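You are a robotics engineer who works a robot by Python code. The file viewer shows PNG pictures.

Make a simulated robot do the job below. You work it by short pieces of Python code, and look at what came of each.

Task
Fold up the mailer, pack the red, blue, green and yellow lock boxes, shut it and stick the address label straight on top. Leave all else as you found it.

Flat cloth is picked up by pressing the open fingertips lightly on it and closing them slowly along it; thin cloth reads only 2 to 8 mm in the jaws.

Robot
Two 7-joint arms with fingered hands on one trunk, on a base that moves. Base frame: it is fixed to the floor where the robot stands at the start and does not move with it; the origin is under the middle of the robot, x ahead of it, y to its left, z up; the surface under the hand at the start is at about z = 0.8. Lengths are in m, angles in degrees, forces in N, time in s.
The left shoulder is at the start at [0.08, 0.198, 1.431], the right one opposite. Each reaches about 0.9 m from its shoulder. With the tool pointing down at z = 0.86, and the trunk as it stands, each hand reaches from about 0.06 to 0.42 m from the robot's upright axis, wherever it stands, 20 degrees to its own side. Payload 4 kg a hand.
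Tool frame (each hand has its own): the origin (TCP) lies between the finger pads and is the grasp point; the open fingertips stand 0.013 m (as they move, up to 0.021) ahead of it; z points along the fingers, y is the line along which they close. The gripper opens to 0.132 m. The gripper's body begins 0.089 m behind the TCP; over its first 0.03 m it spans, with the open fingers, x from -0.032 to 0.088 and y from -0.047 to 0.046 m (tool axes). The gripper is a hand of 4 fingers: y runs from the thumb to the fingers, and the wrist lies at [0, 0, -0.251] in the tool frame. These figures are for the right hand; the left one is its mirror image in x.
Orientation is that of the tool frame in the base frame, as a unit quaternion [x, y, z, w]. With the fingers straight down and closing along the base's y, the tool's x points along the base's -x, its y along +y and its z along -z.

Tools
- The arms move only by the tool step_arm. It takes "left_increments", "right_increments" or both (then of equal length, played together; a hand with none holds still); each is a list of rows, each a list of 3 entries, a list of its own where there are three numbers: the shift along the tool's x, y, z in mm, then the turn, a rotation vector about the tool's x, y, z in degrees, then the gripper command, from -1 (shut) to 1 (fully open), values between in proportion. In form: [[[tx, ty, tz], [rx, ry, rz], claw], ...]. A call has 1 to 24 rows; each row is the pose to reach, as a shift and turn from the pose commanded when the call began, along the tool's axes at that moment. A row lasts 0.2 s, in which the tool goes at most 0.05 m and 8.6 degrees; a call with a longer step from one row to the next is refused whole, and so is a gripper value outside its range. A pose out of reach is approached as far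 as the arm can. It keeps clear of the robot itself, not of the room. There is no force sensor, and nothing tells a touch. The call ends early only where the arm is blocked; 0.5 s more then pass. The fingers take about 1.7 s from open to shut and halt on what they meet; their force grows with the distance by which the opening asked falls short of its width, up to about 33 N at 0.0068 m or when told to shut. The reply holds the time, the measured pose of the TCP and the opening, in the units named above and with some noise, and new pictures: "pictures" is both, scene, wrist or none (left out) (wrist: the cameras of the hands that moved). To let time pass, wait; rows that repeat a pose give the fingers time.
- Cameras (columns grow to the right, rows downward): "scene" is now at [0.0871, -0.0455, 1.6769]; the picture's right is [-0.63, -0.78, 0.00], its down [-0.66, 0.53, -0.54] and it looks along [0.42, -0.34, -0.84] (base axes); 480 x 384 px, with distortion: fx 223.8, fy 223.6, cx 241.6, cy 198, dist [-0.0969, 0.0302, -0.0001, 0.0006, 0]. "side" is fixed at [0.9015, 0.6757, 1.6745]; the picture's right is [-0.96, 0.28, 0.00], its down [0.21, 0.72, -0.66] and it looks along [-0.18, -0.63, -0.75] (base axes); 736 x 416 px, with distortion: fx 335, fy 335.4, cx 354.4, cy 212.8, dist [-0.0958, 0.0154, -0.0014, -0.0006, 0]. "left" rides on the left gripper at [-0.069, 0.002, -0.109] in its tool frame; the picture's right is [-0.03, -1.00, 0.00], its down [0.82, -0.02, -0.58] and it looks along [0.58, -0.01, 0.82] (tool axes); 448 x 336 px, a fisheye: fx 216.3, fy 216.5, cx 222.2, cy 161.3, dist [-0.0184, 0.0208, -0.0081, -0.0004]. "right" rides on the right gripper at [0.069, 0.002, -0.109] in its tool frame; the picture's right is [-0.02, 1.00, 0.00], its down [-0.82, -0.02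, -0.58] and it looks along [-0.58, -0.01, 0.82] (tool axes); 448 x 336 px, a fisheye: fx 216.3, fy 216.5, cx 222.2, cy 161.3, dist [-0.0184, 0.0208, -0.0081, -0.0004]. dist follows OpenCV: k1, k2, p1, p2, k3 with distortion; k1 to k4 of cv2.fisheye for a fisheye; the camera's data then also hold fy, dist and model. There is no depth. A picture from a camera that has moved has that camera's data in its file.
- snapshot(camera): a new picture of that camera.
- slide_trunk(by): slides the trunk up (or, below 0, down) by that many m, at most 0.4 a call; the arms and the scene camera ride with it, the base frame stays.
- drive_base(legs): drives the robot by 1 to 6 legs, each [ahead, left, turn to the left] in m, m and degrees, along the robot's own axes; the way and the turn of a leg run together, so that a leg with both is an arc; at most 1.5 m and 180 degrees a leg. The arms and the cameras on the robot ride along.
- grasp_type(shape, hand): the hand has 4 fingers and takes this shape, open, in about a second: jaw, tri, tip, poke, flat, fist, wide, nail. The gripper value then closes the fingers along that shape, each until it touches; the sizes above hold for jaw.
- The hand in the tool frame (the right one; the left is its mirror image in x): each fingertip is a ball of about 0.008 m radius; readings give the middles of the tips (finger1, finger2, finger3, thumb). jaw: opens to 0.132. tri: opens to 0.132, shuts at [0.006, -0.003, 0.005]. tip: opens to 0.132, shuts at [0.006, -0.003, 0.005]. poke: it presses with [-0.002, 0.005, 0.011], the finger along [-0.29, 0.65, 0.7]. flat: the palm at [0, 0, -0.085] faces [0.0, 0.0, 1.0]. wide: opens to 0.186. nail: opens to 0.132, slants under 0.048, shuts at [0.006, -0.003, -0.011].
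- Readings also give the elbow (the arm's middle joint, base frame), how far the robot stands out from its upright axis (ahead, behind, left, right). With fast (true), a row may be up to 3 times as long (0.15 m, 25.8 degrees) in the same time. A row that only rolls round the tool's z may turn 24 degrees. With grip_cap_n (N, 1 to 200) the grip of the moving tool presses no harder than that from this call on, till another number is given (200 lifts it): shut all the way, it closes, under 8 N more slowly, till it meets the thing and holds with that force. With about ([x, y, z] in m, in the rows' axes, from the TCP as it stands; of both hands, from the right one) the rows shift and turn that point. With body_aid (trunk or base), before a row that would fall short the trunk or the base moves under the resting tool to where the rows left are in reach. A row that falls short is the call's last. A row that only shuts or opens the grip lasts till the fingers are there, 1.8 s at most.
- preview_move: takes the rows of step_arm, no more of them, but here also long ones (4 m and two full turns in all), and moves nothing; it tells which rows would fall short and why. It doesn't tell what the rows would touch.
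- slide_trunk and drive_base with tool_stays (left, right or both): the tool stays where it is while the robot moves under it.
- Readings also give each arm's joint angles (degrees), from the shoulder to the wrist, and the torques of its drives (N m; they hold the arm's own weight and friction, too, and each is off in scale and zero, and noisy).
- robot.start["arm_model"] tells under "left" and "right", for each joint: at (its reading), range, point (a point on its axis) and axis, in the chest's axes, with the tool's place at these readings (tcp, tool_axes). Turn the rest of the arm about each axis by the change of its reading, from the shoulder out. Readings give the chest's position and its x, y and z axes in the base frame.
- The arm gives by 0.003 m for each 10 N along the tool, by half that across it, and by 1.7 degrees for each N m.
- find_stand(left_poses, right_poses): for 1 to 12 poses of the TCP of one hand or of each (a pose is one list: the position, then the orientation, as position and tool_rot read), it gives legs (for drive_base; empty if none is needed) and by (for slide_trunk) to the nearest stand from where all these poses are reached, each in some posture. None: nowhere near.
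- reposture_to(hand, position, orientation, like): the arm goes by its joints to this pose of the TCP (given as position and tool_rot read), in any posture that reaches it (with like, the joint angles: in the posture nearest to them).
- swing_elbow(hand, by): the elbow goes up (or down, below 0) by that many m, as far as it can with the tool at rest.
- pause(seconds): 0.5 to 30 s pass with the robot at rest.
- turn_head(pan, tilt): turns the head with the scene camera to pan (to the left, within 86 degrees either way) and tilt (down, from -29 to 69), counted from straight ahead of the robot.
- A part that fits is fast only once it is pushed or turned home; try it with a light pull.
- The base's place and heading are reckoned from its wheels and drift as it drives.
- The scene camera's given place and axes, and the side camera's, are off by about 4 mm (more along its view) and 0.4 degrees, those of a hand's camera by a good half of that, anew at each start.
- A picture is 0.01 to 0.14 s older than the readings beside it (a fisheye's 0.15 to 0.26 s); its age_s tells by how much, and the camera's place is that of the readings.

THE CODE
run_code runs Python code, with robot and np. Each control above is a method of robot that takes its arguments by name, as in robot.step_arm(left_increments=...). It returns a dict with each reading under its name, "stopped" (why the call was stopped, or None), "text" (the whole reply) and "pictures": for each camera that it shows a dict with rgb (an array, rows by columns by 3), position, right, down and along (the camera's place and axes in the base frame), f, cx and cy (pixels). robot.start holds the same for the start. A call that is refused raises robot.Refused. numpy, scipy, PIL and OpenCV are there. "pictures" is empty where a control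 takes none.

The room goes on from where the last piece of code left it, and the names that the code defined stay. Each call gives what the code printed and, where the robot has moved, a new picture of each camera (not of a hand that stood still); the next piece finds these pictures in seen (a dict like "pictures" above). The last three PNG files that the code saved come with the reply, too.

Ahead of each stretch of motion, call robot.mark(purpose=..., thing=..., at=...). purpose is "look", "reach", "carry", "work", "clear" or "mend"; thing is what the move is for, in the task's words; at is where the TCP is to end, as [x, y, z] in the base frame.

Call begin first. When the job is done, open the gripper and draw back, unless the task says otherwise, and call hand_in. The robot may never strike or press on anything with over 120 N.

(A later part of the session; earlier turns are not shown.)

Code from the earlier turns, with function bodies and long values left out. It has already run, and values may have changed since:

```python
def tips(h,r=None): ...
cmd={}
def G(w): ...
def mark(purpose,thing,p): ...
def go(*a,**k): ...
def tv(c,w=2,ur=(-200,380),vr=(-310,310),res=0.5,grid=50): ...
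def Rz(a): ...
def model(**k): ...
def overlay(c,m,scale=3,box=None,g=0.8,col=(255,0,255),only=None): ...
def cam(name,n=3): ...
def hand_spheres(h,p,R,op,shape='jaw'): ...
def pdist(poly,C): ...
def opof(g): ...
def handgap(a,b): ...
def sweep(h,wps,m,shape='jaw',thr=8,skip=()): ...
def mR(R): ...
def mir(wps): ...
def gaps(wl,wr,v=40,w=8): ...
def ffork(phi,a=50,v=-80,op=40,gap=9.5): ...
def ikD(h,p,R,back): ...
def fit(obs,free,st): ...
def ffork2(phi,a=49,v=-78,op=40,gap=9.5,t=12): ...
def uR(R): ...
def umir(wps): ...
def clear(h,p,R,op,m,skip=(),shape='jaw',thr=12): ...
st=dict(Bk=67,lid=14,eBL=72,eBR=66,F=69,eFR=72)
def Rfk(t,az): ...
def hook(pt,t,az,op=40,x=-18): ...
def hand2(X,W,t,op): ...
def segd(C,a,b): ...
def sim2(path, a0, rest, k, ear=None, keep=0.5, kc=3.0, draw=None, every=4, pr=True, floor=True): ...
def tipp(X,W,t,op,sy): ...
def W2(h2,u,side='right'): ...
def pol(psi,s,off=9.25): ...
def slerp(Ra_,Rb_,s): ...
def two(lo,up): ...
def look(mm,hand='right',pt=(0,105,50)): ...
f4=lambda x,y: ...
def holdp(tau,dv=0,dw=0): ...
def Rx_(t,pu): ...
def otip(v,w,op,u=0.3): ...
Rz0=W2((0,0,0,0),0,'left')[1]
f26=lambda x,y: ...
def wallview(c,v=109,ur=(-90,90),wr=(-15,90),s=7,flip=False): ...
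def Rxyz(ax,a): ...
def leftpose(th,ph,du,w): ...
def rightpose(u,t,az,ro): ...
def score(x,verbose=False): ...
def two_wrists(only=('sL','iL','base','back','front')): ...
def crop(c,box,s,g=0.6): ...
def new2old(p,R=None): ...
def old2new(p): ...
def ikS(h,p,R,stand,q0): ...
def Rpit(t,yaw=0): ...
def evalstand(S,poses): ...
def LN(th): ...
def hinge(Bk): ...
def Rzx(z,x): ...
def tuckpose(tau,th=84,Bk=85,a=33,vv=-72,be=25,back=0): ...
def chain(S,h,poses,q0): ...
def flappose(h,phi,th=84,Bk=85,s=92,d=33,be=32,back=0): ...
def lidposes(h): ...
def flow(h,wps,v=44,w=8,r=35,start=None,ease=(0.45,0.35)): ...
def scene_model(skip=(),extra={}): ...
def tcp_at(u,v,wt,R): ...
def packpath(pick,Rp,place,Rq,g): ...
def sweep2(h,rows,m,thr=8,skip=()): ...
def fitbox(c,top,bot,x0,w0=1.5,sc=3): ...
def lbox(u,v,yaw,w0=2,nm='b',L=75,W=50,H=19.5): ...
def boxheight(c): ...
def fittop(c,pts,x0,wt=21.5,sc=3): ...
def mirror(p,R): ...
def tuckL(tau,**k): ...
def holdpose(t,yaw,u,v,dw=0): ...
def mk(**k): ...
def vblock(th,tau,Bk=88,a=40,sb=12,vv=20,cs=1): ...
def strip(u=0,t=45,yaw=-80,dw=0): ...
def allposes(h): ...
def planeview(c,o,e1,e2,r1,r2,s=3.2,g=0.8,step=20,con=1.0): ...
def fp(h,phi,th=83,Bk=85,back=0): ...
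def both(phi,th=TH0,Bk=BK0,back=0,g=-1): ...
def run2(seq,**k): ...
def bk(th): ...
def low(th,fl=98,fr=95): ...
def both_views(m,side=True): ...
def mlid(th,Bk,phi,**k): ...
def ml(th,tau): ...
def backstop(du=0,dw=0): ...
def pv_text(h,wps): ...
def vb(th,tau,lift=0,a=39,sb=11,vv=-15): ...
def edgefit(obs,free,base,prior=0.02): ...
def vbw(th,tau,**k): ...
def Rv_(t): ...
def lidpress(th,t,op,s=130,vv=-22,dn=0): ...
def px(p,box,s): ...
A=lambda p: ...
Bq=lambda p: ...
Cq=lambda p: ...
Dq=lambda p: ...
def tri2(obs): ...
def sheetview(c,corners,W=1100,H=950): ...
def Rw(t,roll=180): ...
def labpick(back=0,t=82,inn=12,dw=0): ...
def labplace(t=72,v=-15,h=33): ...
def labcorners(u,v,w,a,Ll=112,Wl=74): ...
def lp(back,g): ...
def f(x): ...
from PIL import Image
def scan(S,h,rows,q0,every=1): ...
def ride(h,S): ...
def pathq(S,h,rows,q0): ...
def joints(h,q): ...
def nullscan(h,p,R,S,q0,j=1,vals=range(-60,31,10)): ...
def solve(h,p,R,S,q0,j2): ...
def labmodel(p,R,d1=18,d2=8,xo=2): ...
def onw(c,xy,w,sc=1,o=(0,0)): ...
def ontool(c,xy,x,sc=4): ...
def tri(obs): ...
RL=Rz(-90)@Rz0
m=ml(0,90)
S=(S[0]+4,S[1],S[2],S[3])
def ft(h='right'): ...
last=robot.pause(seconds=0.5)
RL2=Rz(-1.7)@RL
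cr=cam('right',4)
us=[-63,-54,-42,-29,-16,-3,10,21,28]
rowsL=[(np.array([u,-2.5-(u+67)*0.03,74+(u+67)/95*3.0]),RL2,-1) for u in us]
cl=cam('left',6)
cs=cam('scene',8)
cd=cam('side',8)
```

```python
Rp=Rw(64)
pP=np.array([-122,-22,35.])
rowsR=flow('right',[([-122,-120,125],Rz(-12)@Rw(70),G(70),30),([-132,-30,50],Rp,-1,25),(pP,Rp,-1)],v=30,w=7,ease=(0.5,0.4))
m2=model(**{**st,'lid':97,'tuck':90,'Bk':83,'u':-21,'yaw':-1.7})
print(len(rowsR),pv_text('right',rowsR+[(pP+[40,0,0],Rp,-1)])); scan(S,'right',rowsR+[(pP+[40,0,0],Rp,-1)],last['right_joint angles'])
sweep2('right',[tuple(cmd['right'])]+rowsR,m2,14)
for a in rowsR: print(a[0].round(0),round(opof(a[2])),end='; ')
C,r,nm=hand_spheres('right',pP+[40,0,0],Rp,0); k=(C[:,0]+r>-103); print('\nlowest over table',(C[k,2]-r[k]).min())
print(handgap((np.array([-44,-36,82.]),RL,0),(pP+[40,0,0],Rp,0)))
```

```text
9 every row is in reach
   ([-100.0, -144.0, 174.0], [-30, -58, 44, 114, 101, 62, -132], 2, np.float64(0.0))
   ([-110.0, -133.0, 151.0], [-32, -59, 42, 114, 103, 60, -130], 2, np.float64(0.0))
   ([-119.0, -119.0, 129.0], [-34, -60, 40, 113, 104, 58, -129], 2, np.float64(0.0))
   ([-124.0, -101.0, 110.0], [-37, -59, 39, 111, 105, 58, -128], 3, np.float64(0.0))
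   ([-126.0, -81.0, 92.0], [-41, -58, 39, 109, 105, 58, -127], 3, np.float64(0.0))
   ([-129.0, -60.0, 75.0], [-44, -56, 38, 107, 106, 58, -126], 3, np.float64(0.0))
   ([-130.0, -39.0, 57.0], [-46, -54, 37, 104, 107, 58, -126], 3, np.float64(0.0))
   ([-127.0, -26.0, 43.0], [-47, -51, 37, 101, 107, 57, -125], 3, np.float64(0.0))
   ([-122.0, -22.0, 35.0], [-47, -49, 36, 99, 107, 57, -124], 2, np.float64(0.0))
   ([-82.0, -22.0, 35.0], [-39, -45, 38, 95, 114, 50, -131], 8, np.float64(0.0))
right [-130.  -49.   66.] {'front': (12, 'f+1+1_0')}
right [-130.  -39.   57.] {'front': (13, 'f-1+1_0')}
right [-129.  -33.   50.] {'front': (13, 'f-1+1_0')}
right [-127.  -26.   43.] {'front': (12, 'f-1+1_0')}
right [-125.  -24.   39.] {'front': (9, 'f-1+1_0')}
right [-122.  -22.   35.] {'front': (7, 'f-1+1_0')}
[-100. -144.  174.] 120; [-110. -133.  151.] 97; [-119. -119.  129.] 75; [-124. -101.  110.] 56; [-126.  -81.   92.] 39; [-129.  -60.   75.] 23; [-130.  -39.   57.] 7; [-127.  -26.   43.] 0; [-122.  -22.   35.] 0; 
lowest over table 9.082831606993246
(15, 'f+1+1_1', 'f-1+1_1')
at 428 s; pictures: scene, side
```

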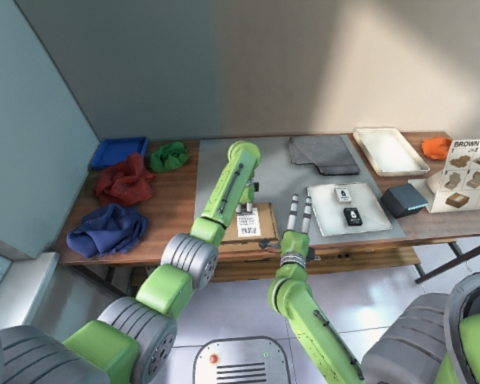

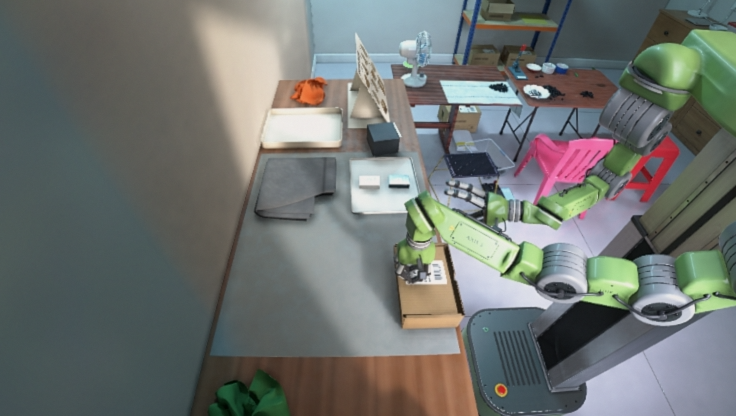

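```python
pP=np.array([-126,-22,35.])
rowsR=flow('right',[([-128,-120,125],Rz(-12)@Rw(70),G(65),30),([-138,-30,50],Rp,-1,25),(pP,Rp,-1)],v=28,w=7,ease=(0.5,0.4))
rowsL=[(np.array([28,-5.5,83.]),RL2,-1)]+flow('left',[([31,-9,96],RL2,-1,8),([50,-36,97],RL,-1)],start=(np.array([28,-5.5,83.]),RL2,-1),v=9)
print(len(rowsR),len(rowsL),pv_text('right',rowsR))
mark('mend','mailer',pP)
go(left=rowsL,right=rowsR,v=50,w=8.6); ft(); print(tips('right').round(1))
cl=cam('left',6); cs=cam('scene',8); cd=cam('side',8); cr=cam('right',4)
Image.fromarray(overlay(cr,m2,3,None,0.8,only=['lid','front'])).save('b.png')
Image.fromarray(np.hstack([tv(cl,70.5,(-120,130),(-130,130),0.35,25),tv(cs,70.5,(-120,130),(-130,130),0.35,25)])).save('c.png')
Image.fromarray(overlay(cd,m2,9,(378,228,478,335),1.0,only=['lid','front','back','sL'])).save('a.png')
```

```text
9 8 every row is in reach
left cmd [ 50. -36.  97.] err [-0.6 -1.  -0.1] [ 0.2  0.  -0.3] w 0.0 q [-27.7, 39.5, 28.1, 34.2, 45.0, -127.1, -105.7]
right cmd [-126.  -22.   35.] err [-0.9 -0.2  0.1] [ 0.2 -0.   0.1] w 0.0315 q [-48.2, -49.2, 34.8, 100.8, 105.9, 58.1, -124.2]
 t 430.4 w 0.0315 y [ 19.2  18.3 -19.9 -30.6] z [4.4 6.8 5.5 4.3] F [ 1.  -1.1 -3. ] [-0.  -0.3  0.2]
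[[-114.6   -4.    50.5]
 [-112.7  -40.    48.5]
 [-130.6  -40.3   14.7]
 [-136.5   -3.5    5.8]]
at 431 s; pictures: scene, right, left, side, b.png, c.png, a.png
```

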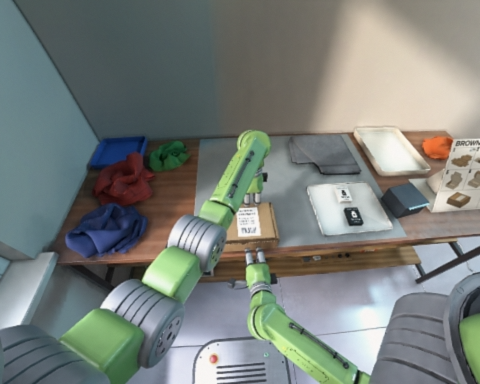

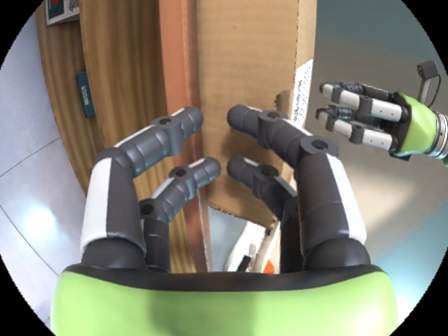

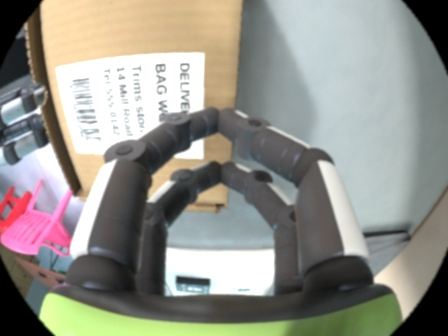

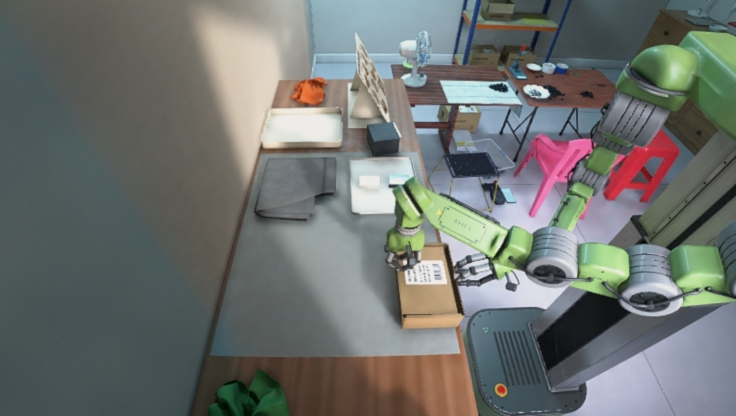

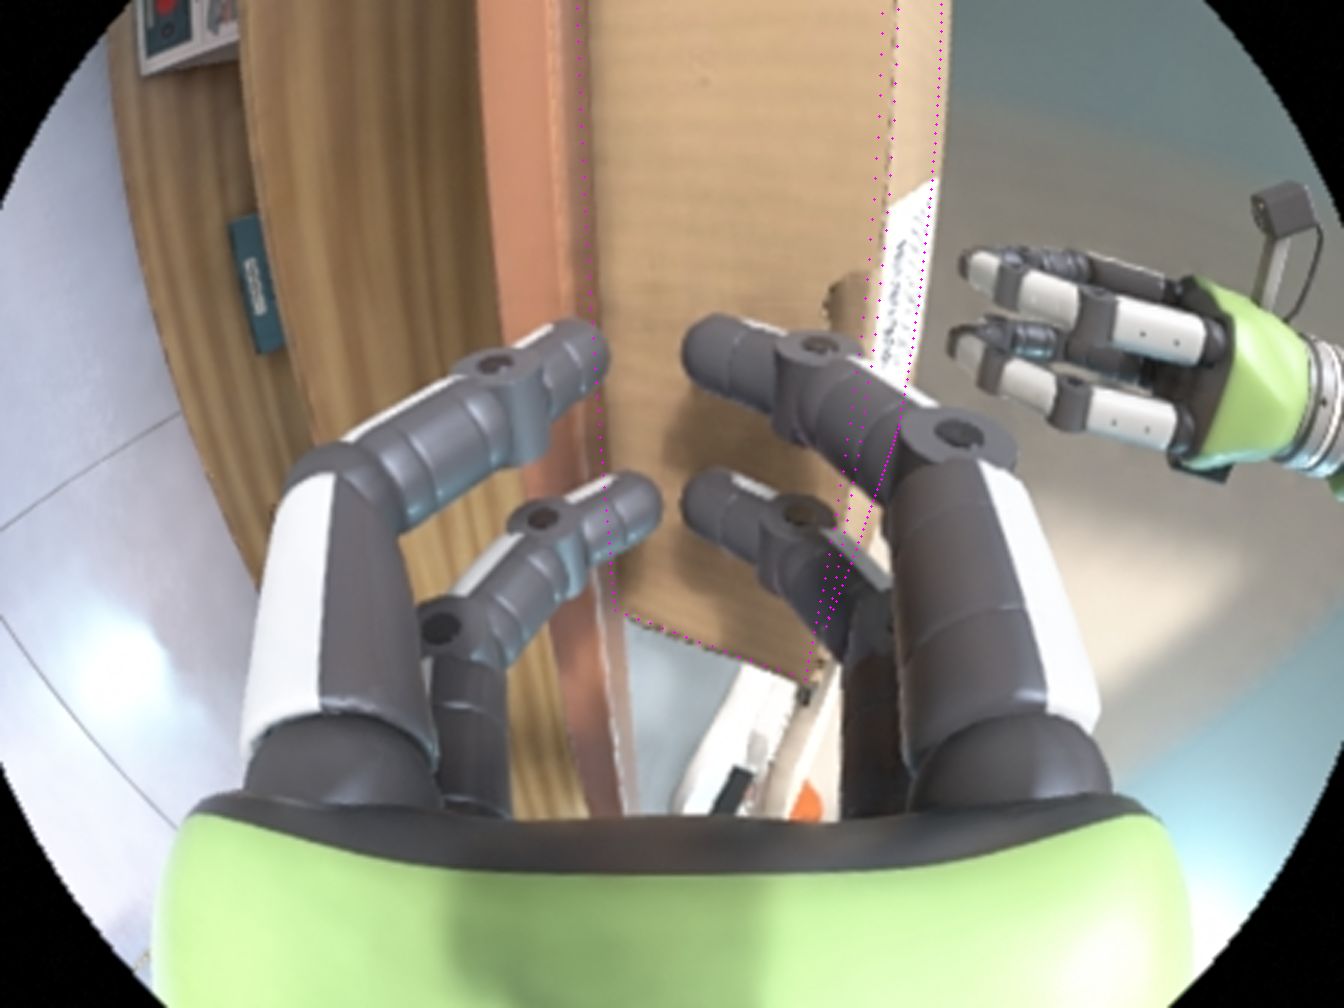

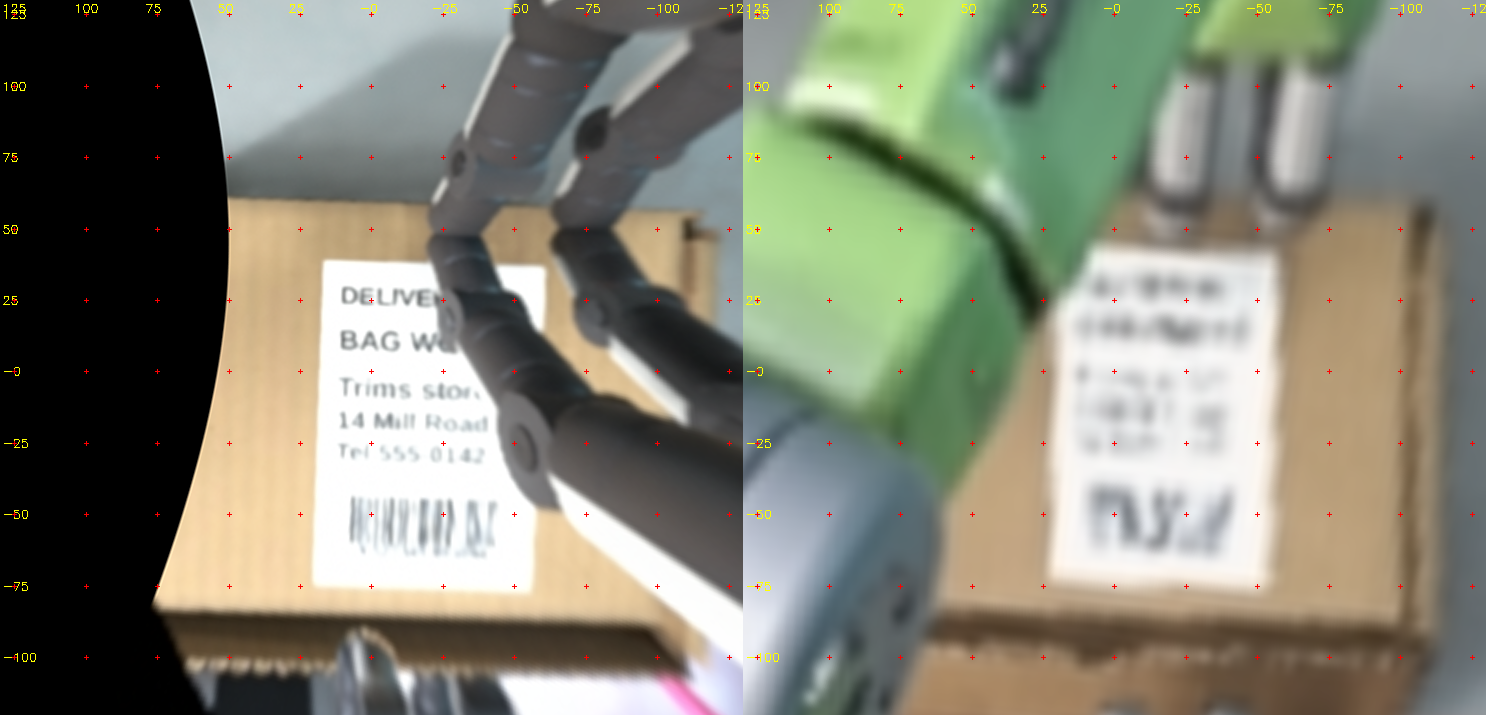

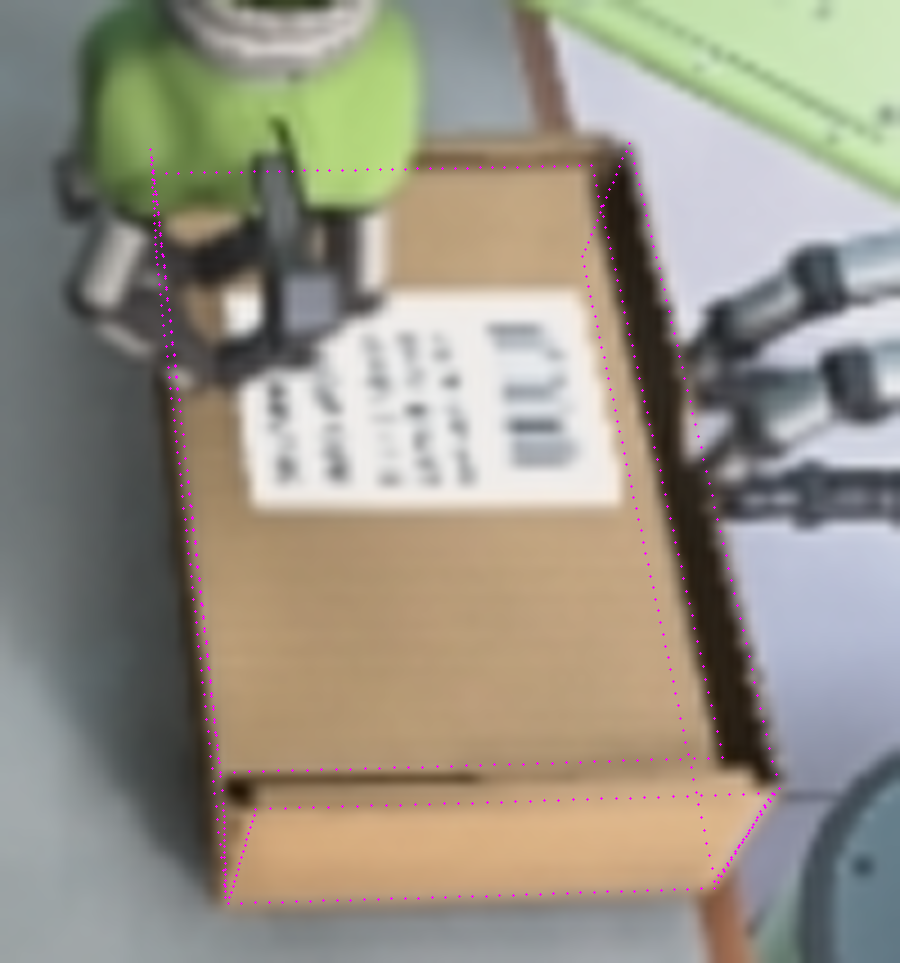

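```python
rowsR=[(np.array([u,-22,w]),Rp,-1) for u,w in ((-124,36.),(-119,36.5),(-113,36.5),(-107,36.),(-100,35.5),(-93,35.),(-88,35.),(-85,35.))]
mark('mend','mailer',rowsR[-1][0])
go(right=rowsR,v=50); ft(); print(tips('right').round(1))
cl=cam('left',6); cs=cam('scene',8); cd=cam('side',8); cr=cam('right',4)
m2=model(**{**st,'lid':97,'tuck':90,'Bk':83,'u':4,'yaw':0})
Image.fromarray(overlay(cr,m2,3,None,0.8,only=['lid','front'])).save('b.png')
Image.fromarray(np.hstack([tv(cl,70.5,(-120,130),(-130,130),0.35,25),tv(cs,70.5,(-120,130),(-130,130),0.35,25)])).save('c.png')
Image.fromarray(overlay(cd,m2,9,(378,228,478,335),1.0,only=['lid','front','back','sL'])).save('a.png')
```

```text
right cmd [-85. -22.  35.] err [-1.6 -0.6  0.1] [ 0.2 -0.   0.1] w 0.0 q [-39.6, -44.4, 36.5, 96.0, 113.6, 50.7, -130.6]
 t 433.1 w 0.0 y [ 4.   5.5 -5.1 -5.8] z [5.  5.7 5.  5.4] F [-2.3 -0.3 -1.1] [ 0.5 -0.1 -0.2]
[[-80.4  -4.5  36.6]
 [-79.  -40.   37.5]
 [-84.3 -40.9  28.3]
 [-84.3  -5.2  27.6]]
at 433 s; pictures: scene, right, side, b.png, c.png, a.png
```

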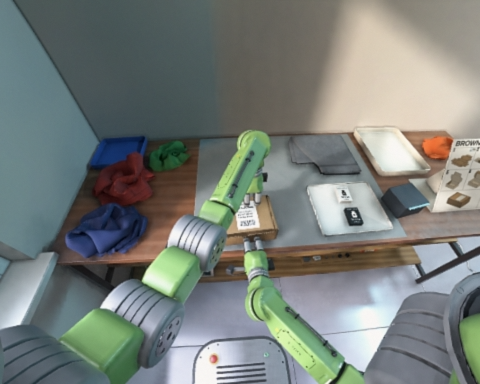

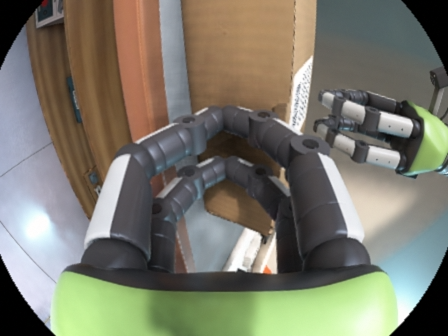

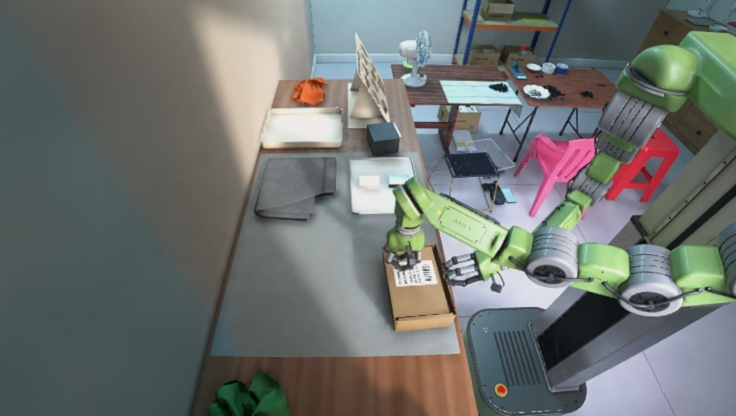

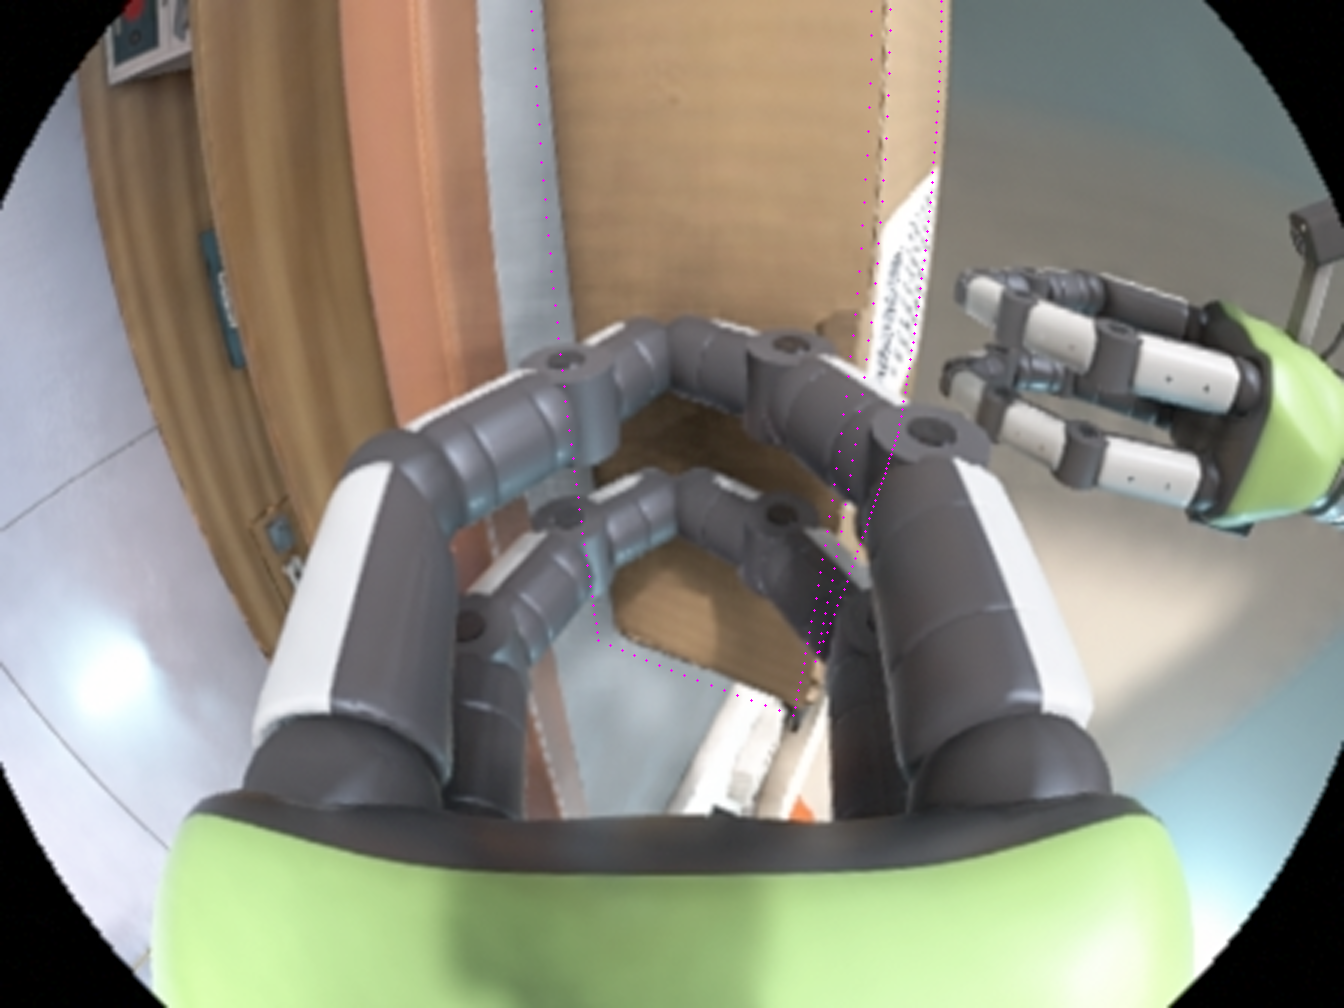

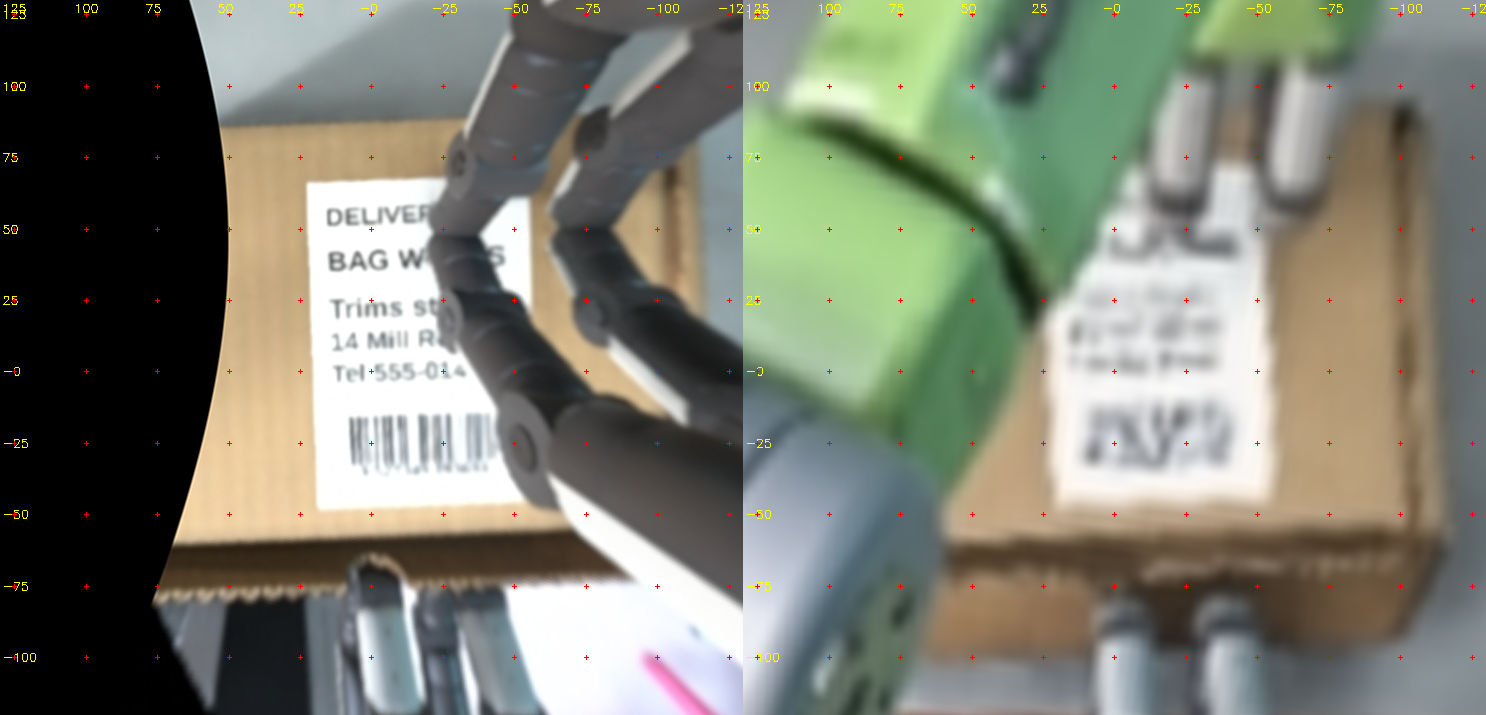

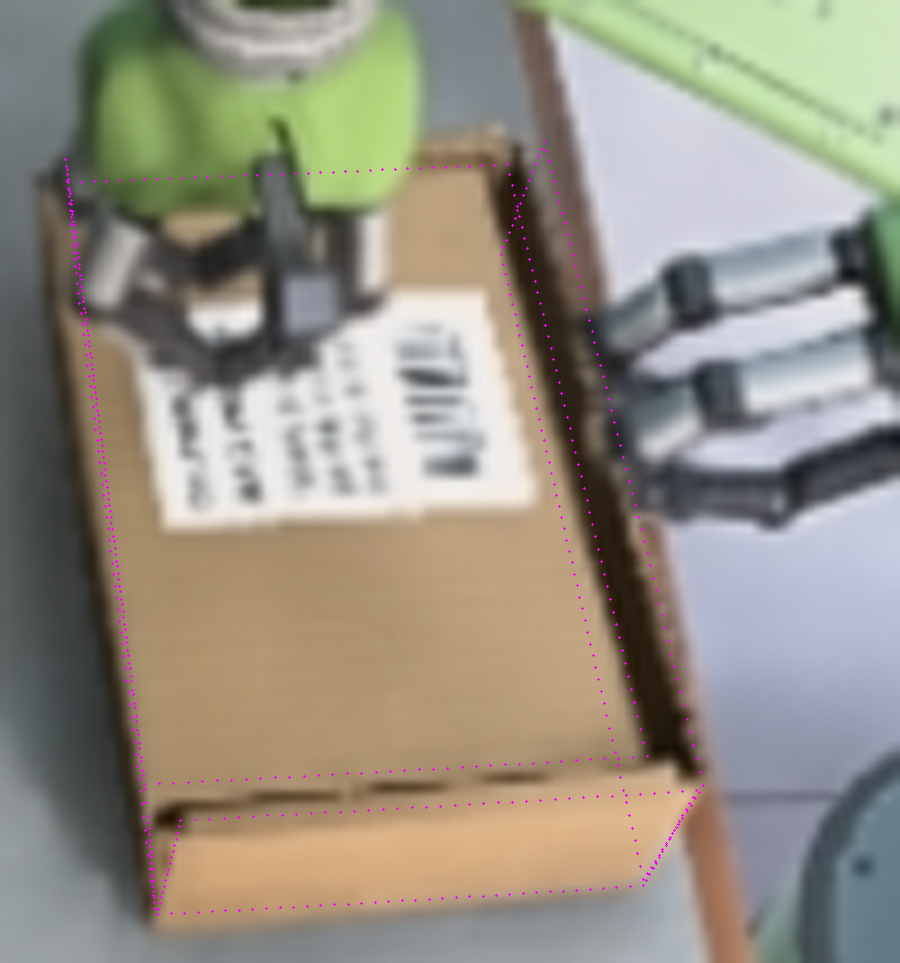

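```python
RL3=Rz(1.8)@RL
def lp(u,w): return (np.array([u,-30-(57-u)*0.031,w]),RL3,-1)
rowsL=[(np.array([54,-33,92.]),RL,-1),lp(57,85),lp(57,80),lp(56.5,77)]+[lp(u,77-(57-u)/95*3.2) for u in (52,43,31,18,5,-8,-20,-31,-38)]
print(pv_text('left',rowsL),handgap((rowsL[-1][0]+[0,0,7],RL3,0),(cmd['right'][0],cmd['right'][1],0)))
mark('work','address label',rowsL[-1][0])
go(left=rowsL,v=50); ft('left'); print(tips('left').round(1))
cl=cam('left',6); cs=cam('scene',8); cd=cam('side',8); cr=cam('right',4)
m2=model(**{**st,'lid':93,'tuck':90,'Bk':87,'u':5,'v':1,'yaw':1.8})
Image.fromarray(overlay(cl,m2,3,None,1.0,only=['lid','front'])).save('b.png')
Image.fromarray(np.hstack([tv(cl,70.5,(-120,130),(-130,130),0.35,25),tv(cs,70.5,(-120,130),(-130,130),0.35,25)])).save('c.png')
Image.fromarray(overlay(cd,m2,9,(378,228,478,335),1.0,only=['lid','front','back','sL'])).save('a.png')
```

```text
every row is in reach (20, 'f-1+1_1', 'f+1+1_1')
left cmd [-38.  -32.9  73.8] err [ 0.3 -0.3  6.8] [ 0.2 -0.9  0.1] w 0.0 q [-32.5, 13.2, 48.2, 46.8, 51.3, -137.3, -92.1]
 t 436.2 w 0.0 y [ 6.4  4.  -5.7 -4.4] z [4.6 4.1 3.6 3.6] F [-0.4 -0.5 -2.2] [ 2.5  1.1 11.7]
[[-44.6 -15.8  76. ]
 [-41.  -51.3  76.4]
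 [-31.3 -51.   77. ]
 [-33.8 -15.3  77.1]]
at 436 s; pictures: scene, left, side, b.png, c.png, a.png
```

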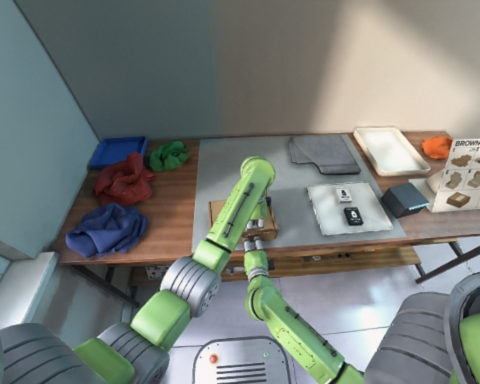

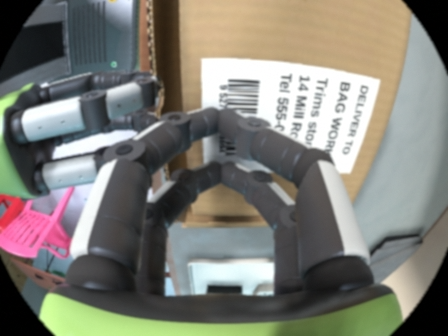

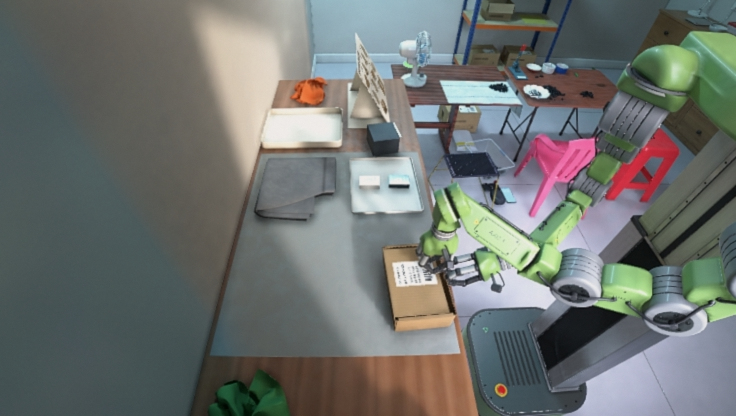

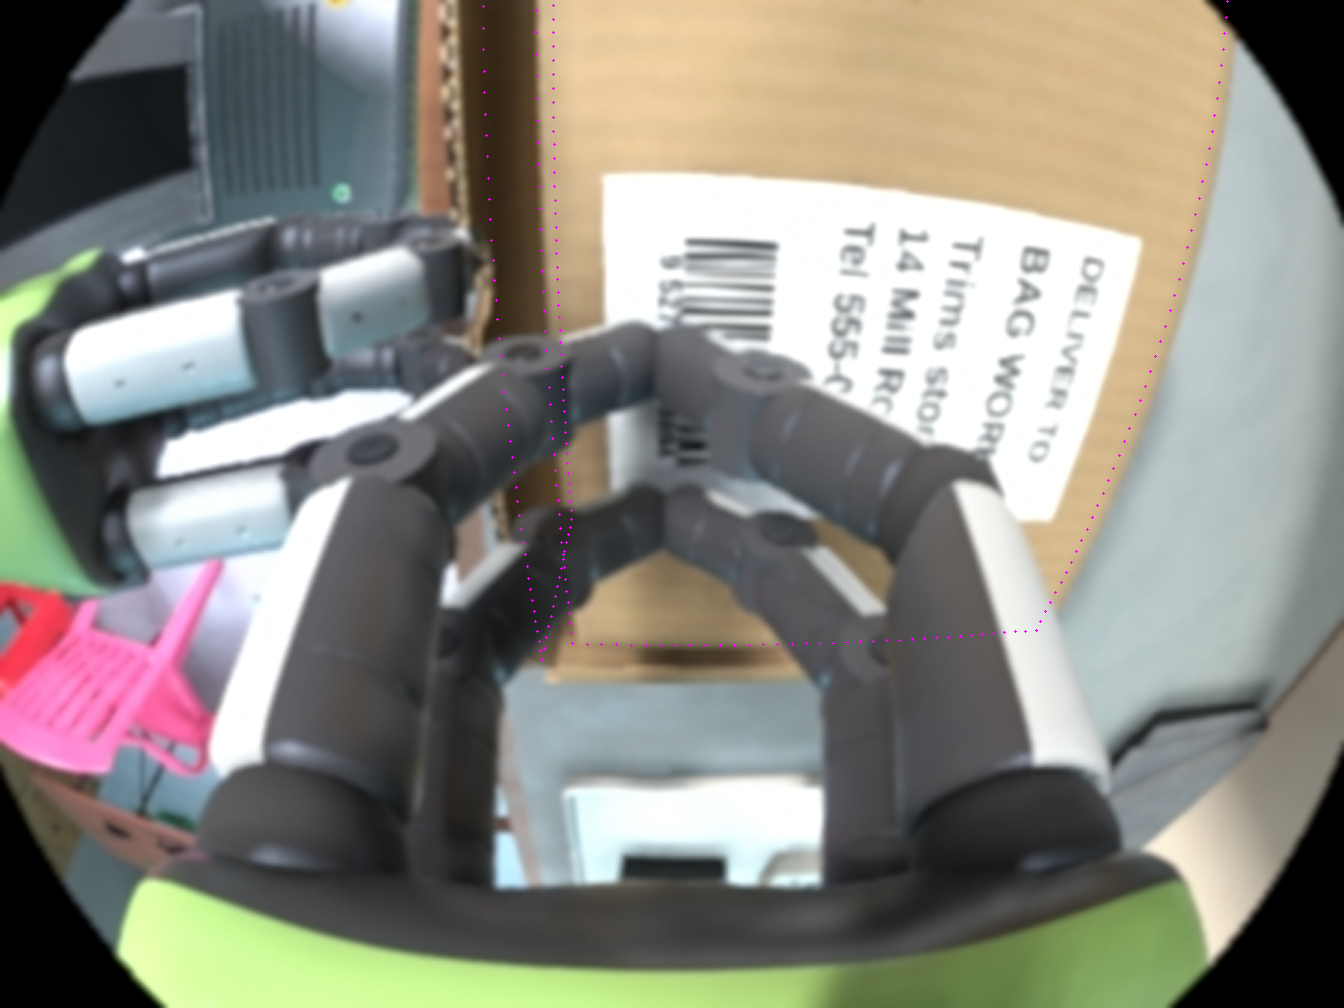

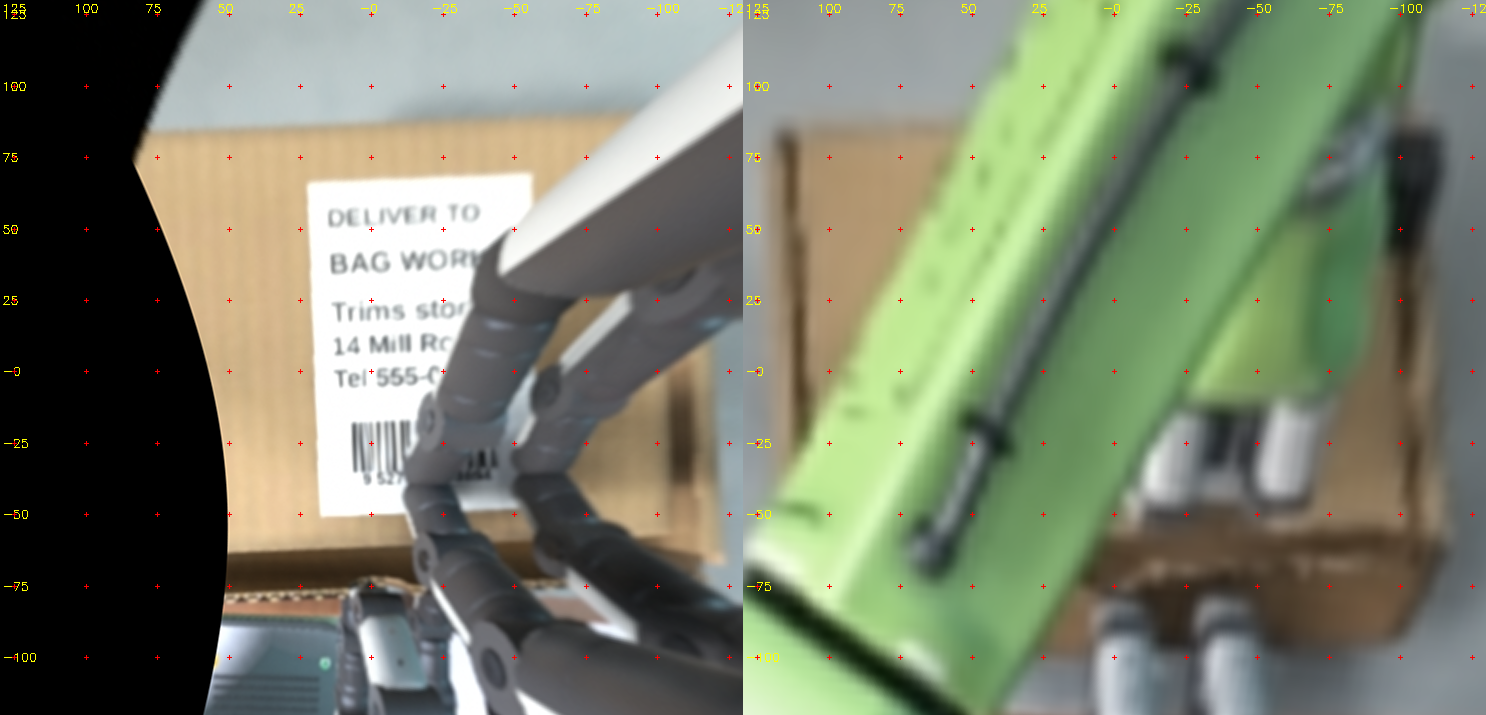

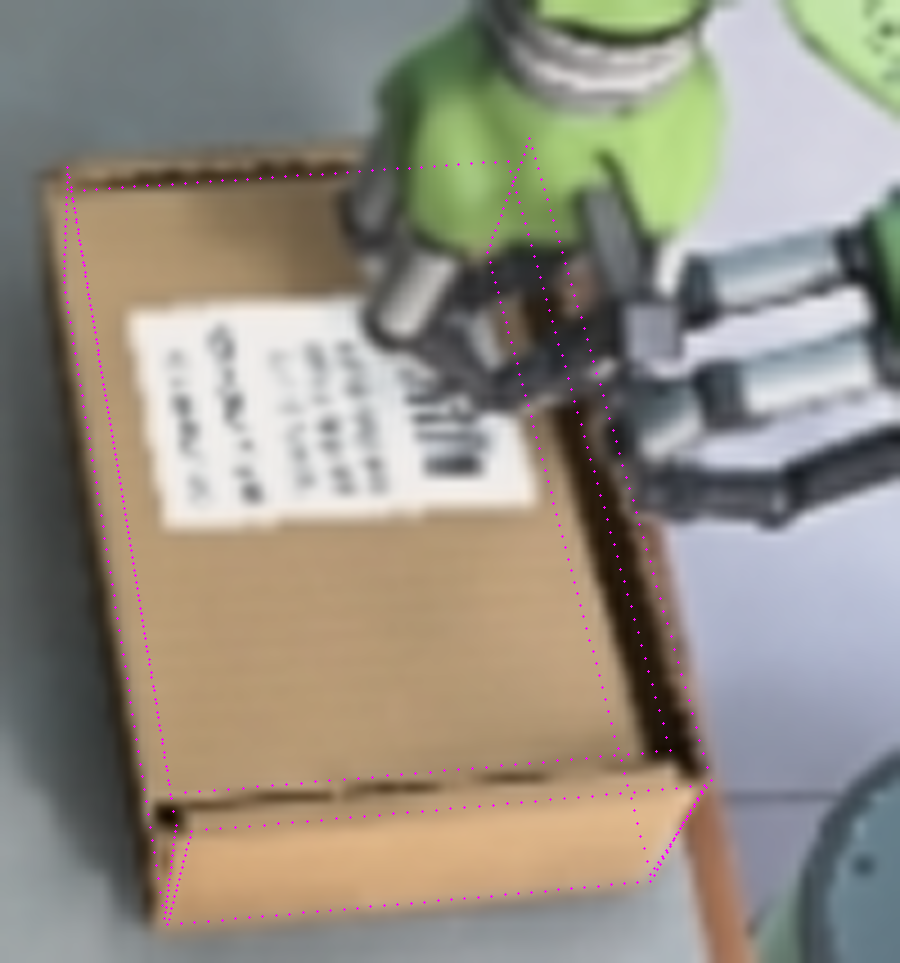

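```python
cd=cam('side',16); cs=cam('scene',16); cl=cam('left',8); cr=cam('right',8)
Image.fromarray(planeview(cd,B0:=np.array([5,117.5,0.]),Rz(1.8)@np.array([-1,0,0.]),np.array([0,0,1.]),(-110,110),(-15,95),s=5,g=0.9,step=10,con=1.6)).save('a.png')
Image.fromarray(crop(cl,(150,180,300,250),8,0.9)).save('b.png')
Image.fromarray(crop(cr,(190,180,300,260),10,0.7)).save('c.png')
```

```text
at 436 s; pictures: a.png, b.png, c.png
```

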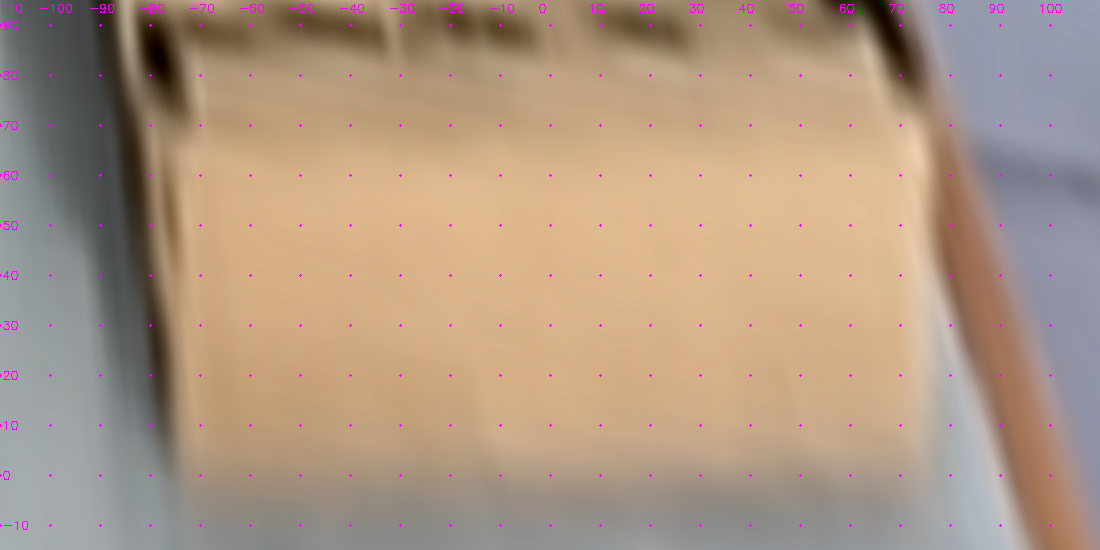

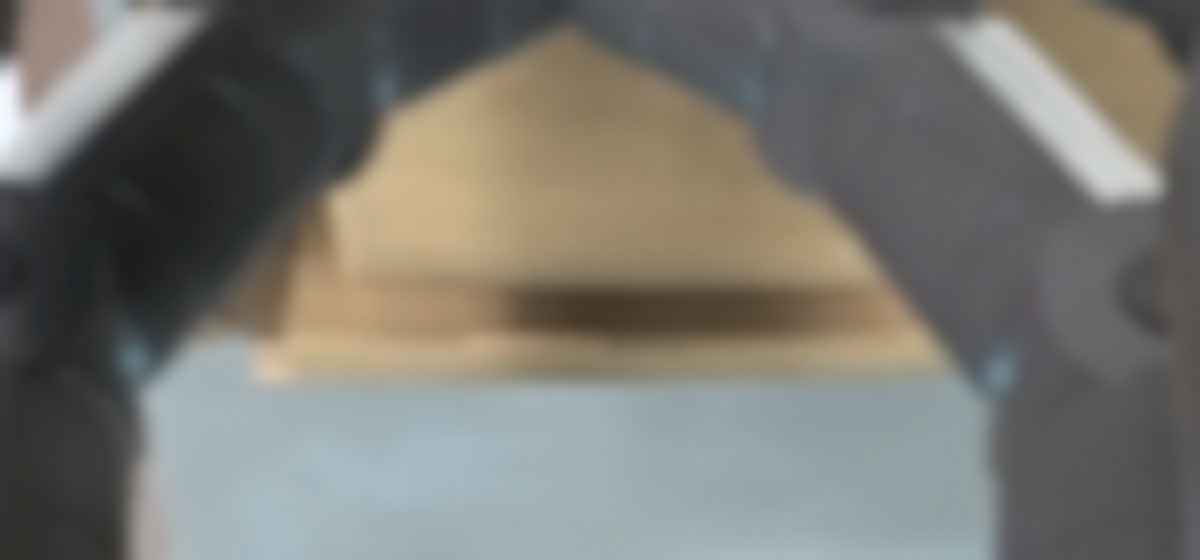

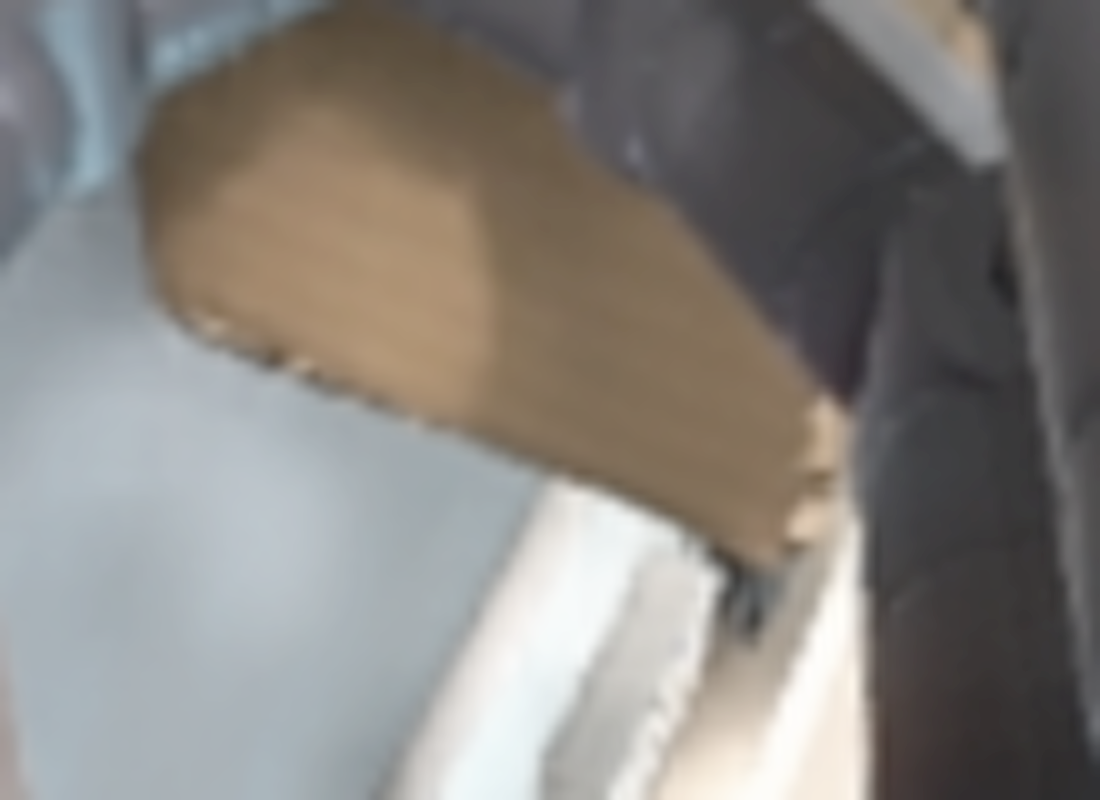

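```python
RB_=Rz(1.8)@Rxyz('y',-18)@Rz0
m2=model(**{**st,'lid':97,'tuck':90,'Bk':83,'F':86,'u':5.5,'v':1,'yaw':1.8})
p0=(np.array([-38,-32.9,81.]),RL3,-1)
rowsL=[p0]+flow('left',[([-30,-31,100],slerp(RL3,RB_,0.12),-1,14),([124,-22,102],slerp(RL3,RB_,0.92),-1,22),([126,-22,66],RB_,-1)],start=p0,v=24,w=8.4,ease=(0.6,0.5))
push=[(np.array([u,-22,66.]),RB_,-1) for u in (121,116,111,107)]
print(len(rowsL),pv_text('left',rowsL+push)); scan(S,'left',rowsL+push,last['left_joint angles'],2)
sweep2('left',rowsL[1:]+push,m2,9)
print(min(handgap((a[0],a[1],0),(cmd['right'][0],cmd['right'][1],0)) for a in rowsL)); print(m2['lid'].round(1))
```

```text
14 every row is in reach
   ([-38.0, -33.0, 81.0], [-32, 14, 48, 46, 52, -138, -92], 1, np.float64(0.0))
   ([-25.0, -31.0, 99.0], [-31, 13, 52, 45, 52, -137, -81], 6, np.float64(0.0))
   ([8.0, -29.0, 100.0], [-29, 17, 48, 44, 46, -129, -72], 4, np.float64(0.0))
   ([41.0, -27.0, 101.0], [-28, 21, 45, 42, 40, -122, -63], 5, np.float64(0.0))
   ([75.0, -25.0, 101.0], [-27, 26, 40, 39, 34, -114, -52], 5, np.float64(0.0))
   ([109.0, -23.0, 102.0], [-27, 33, 35, 35, 28, -107, -41], 6, np.float64(0.0))
   ([125.0, -22.0, 77.0], [-27, 37, 29, 32, 22, -99, -32], 4, np.float64(0.0))
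   ([121.0, -22.0, 66.0], [-27, 35, 28, 33, 20, -97, -29], 2, np.float64(0.0))
   ([111.0, -22.0, 66.0], [-28, 32, 31, 35, 21, -99, -28], 2, np.float64(0.0))
left [125. -22.  77.] {'back': (9, 'f-1+1_0'), 'lid': (9, 'f-1+1_0')}
left [126. -22.  72.] {'back': (7, 'f-1+1_0'), 'lid': (7, 'f-1+1_0')}
left [126. -22.  66.] {'back': (6, 'f-1+1_1'), 'lid': (6, 'f-1+1_1')}
left [124. -22.  66.] {'back': (4, 'f-1+1_1'), 'lid': (4, 'f-1+1_1')}
left [121. -22.  66.] {'back': (1, 'f-1-1_1'), 'lid': (1, 'f-1-1_1')}
left [118. -22.  66.] {'back': (-1, 'f-1-1_1'), 'lid': (-1, 'f-1-1_1')}
left [116. -22.  66.] {'back': (-4, 'f-1-1_1'), 'lid': (-4, 'f-1-1_1')}
left [114. -22.  66.] {'back': (-6, 'f-1-1_1'), 'lid': (-6, 'f-1-1_1')}
left [111. -22.  66.] {'back': (-8, 'f-1-1_0'), 'lid': (-8, 'f-1-1_0')}
left [109. -22.  66.] {'back': (-10, 'f-1+1_0'), 'lid': (-10, 'f-1+1_0')}
left [107. -22.  66.] {'back': (-9, 'f-1+1_0'), 'lid': (-10, 'f-1+1_0')}
(20, 'f-1+1_1', 'f+1+1_1')
[[  91.6 -100.3   69.5]
 [ -53.4 -104.9   69.5]
 [ -59.9  103.    69.5]
 [  85.   107.6   69.5]]
at 436 s; pictures: scene, side
```

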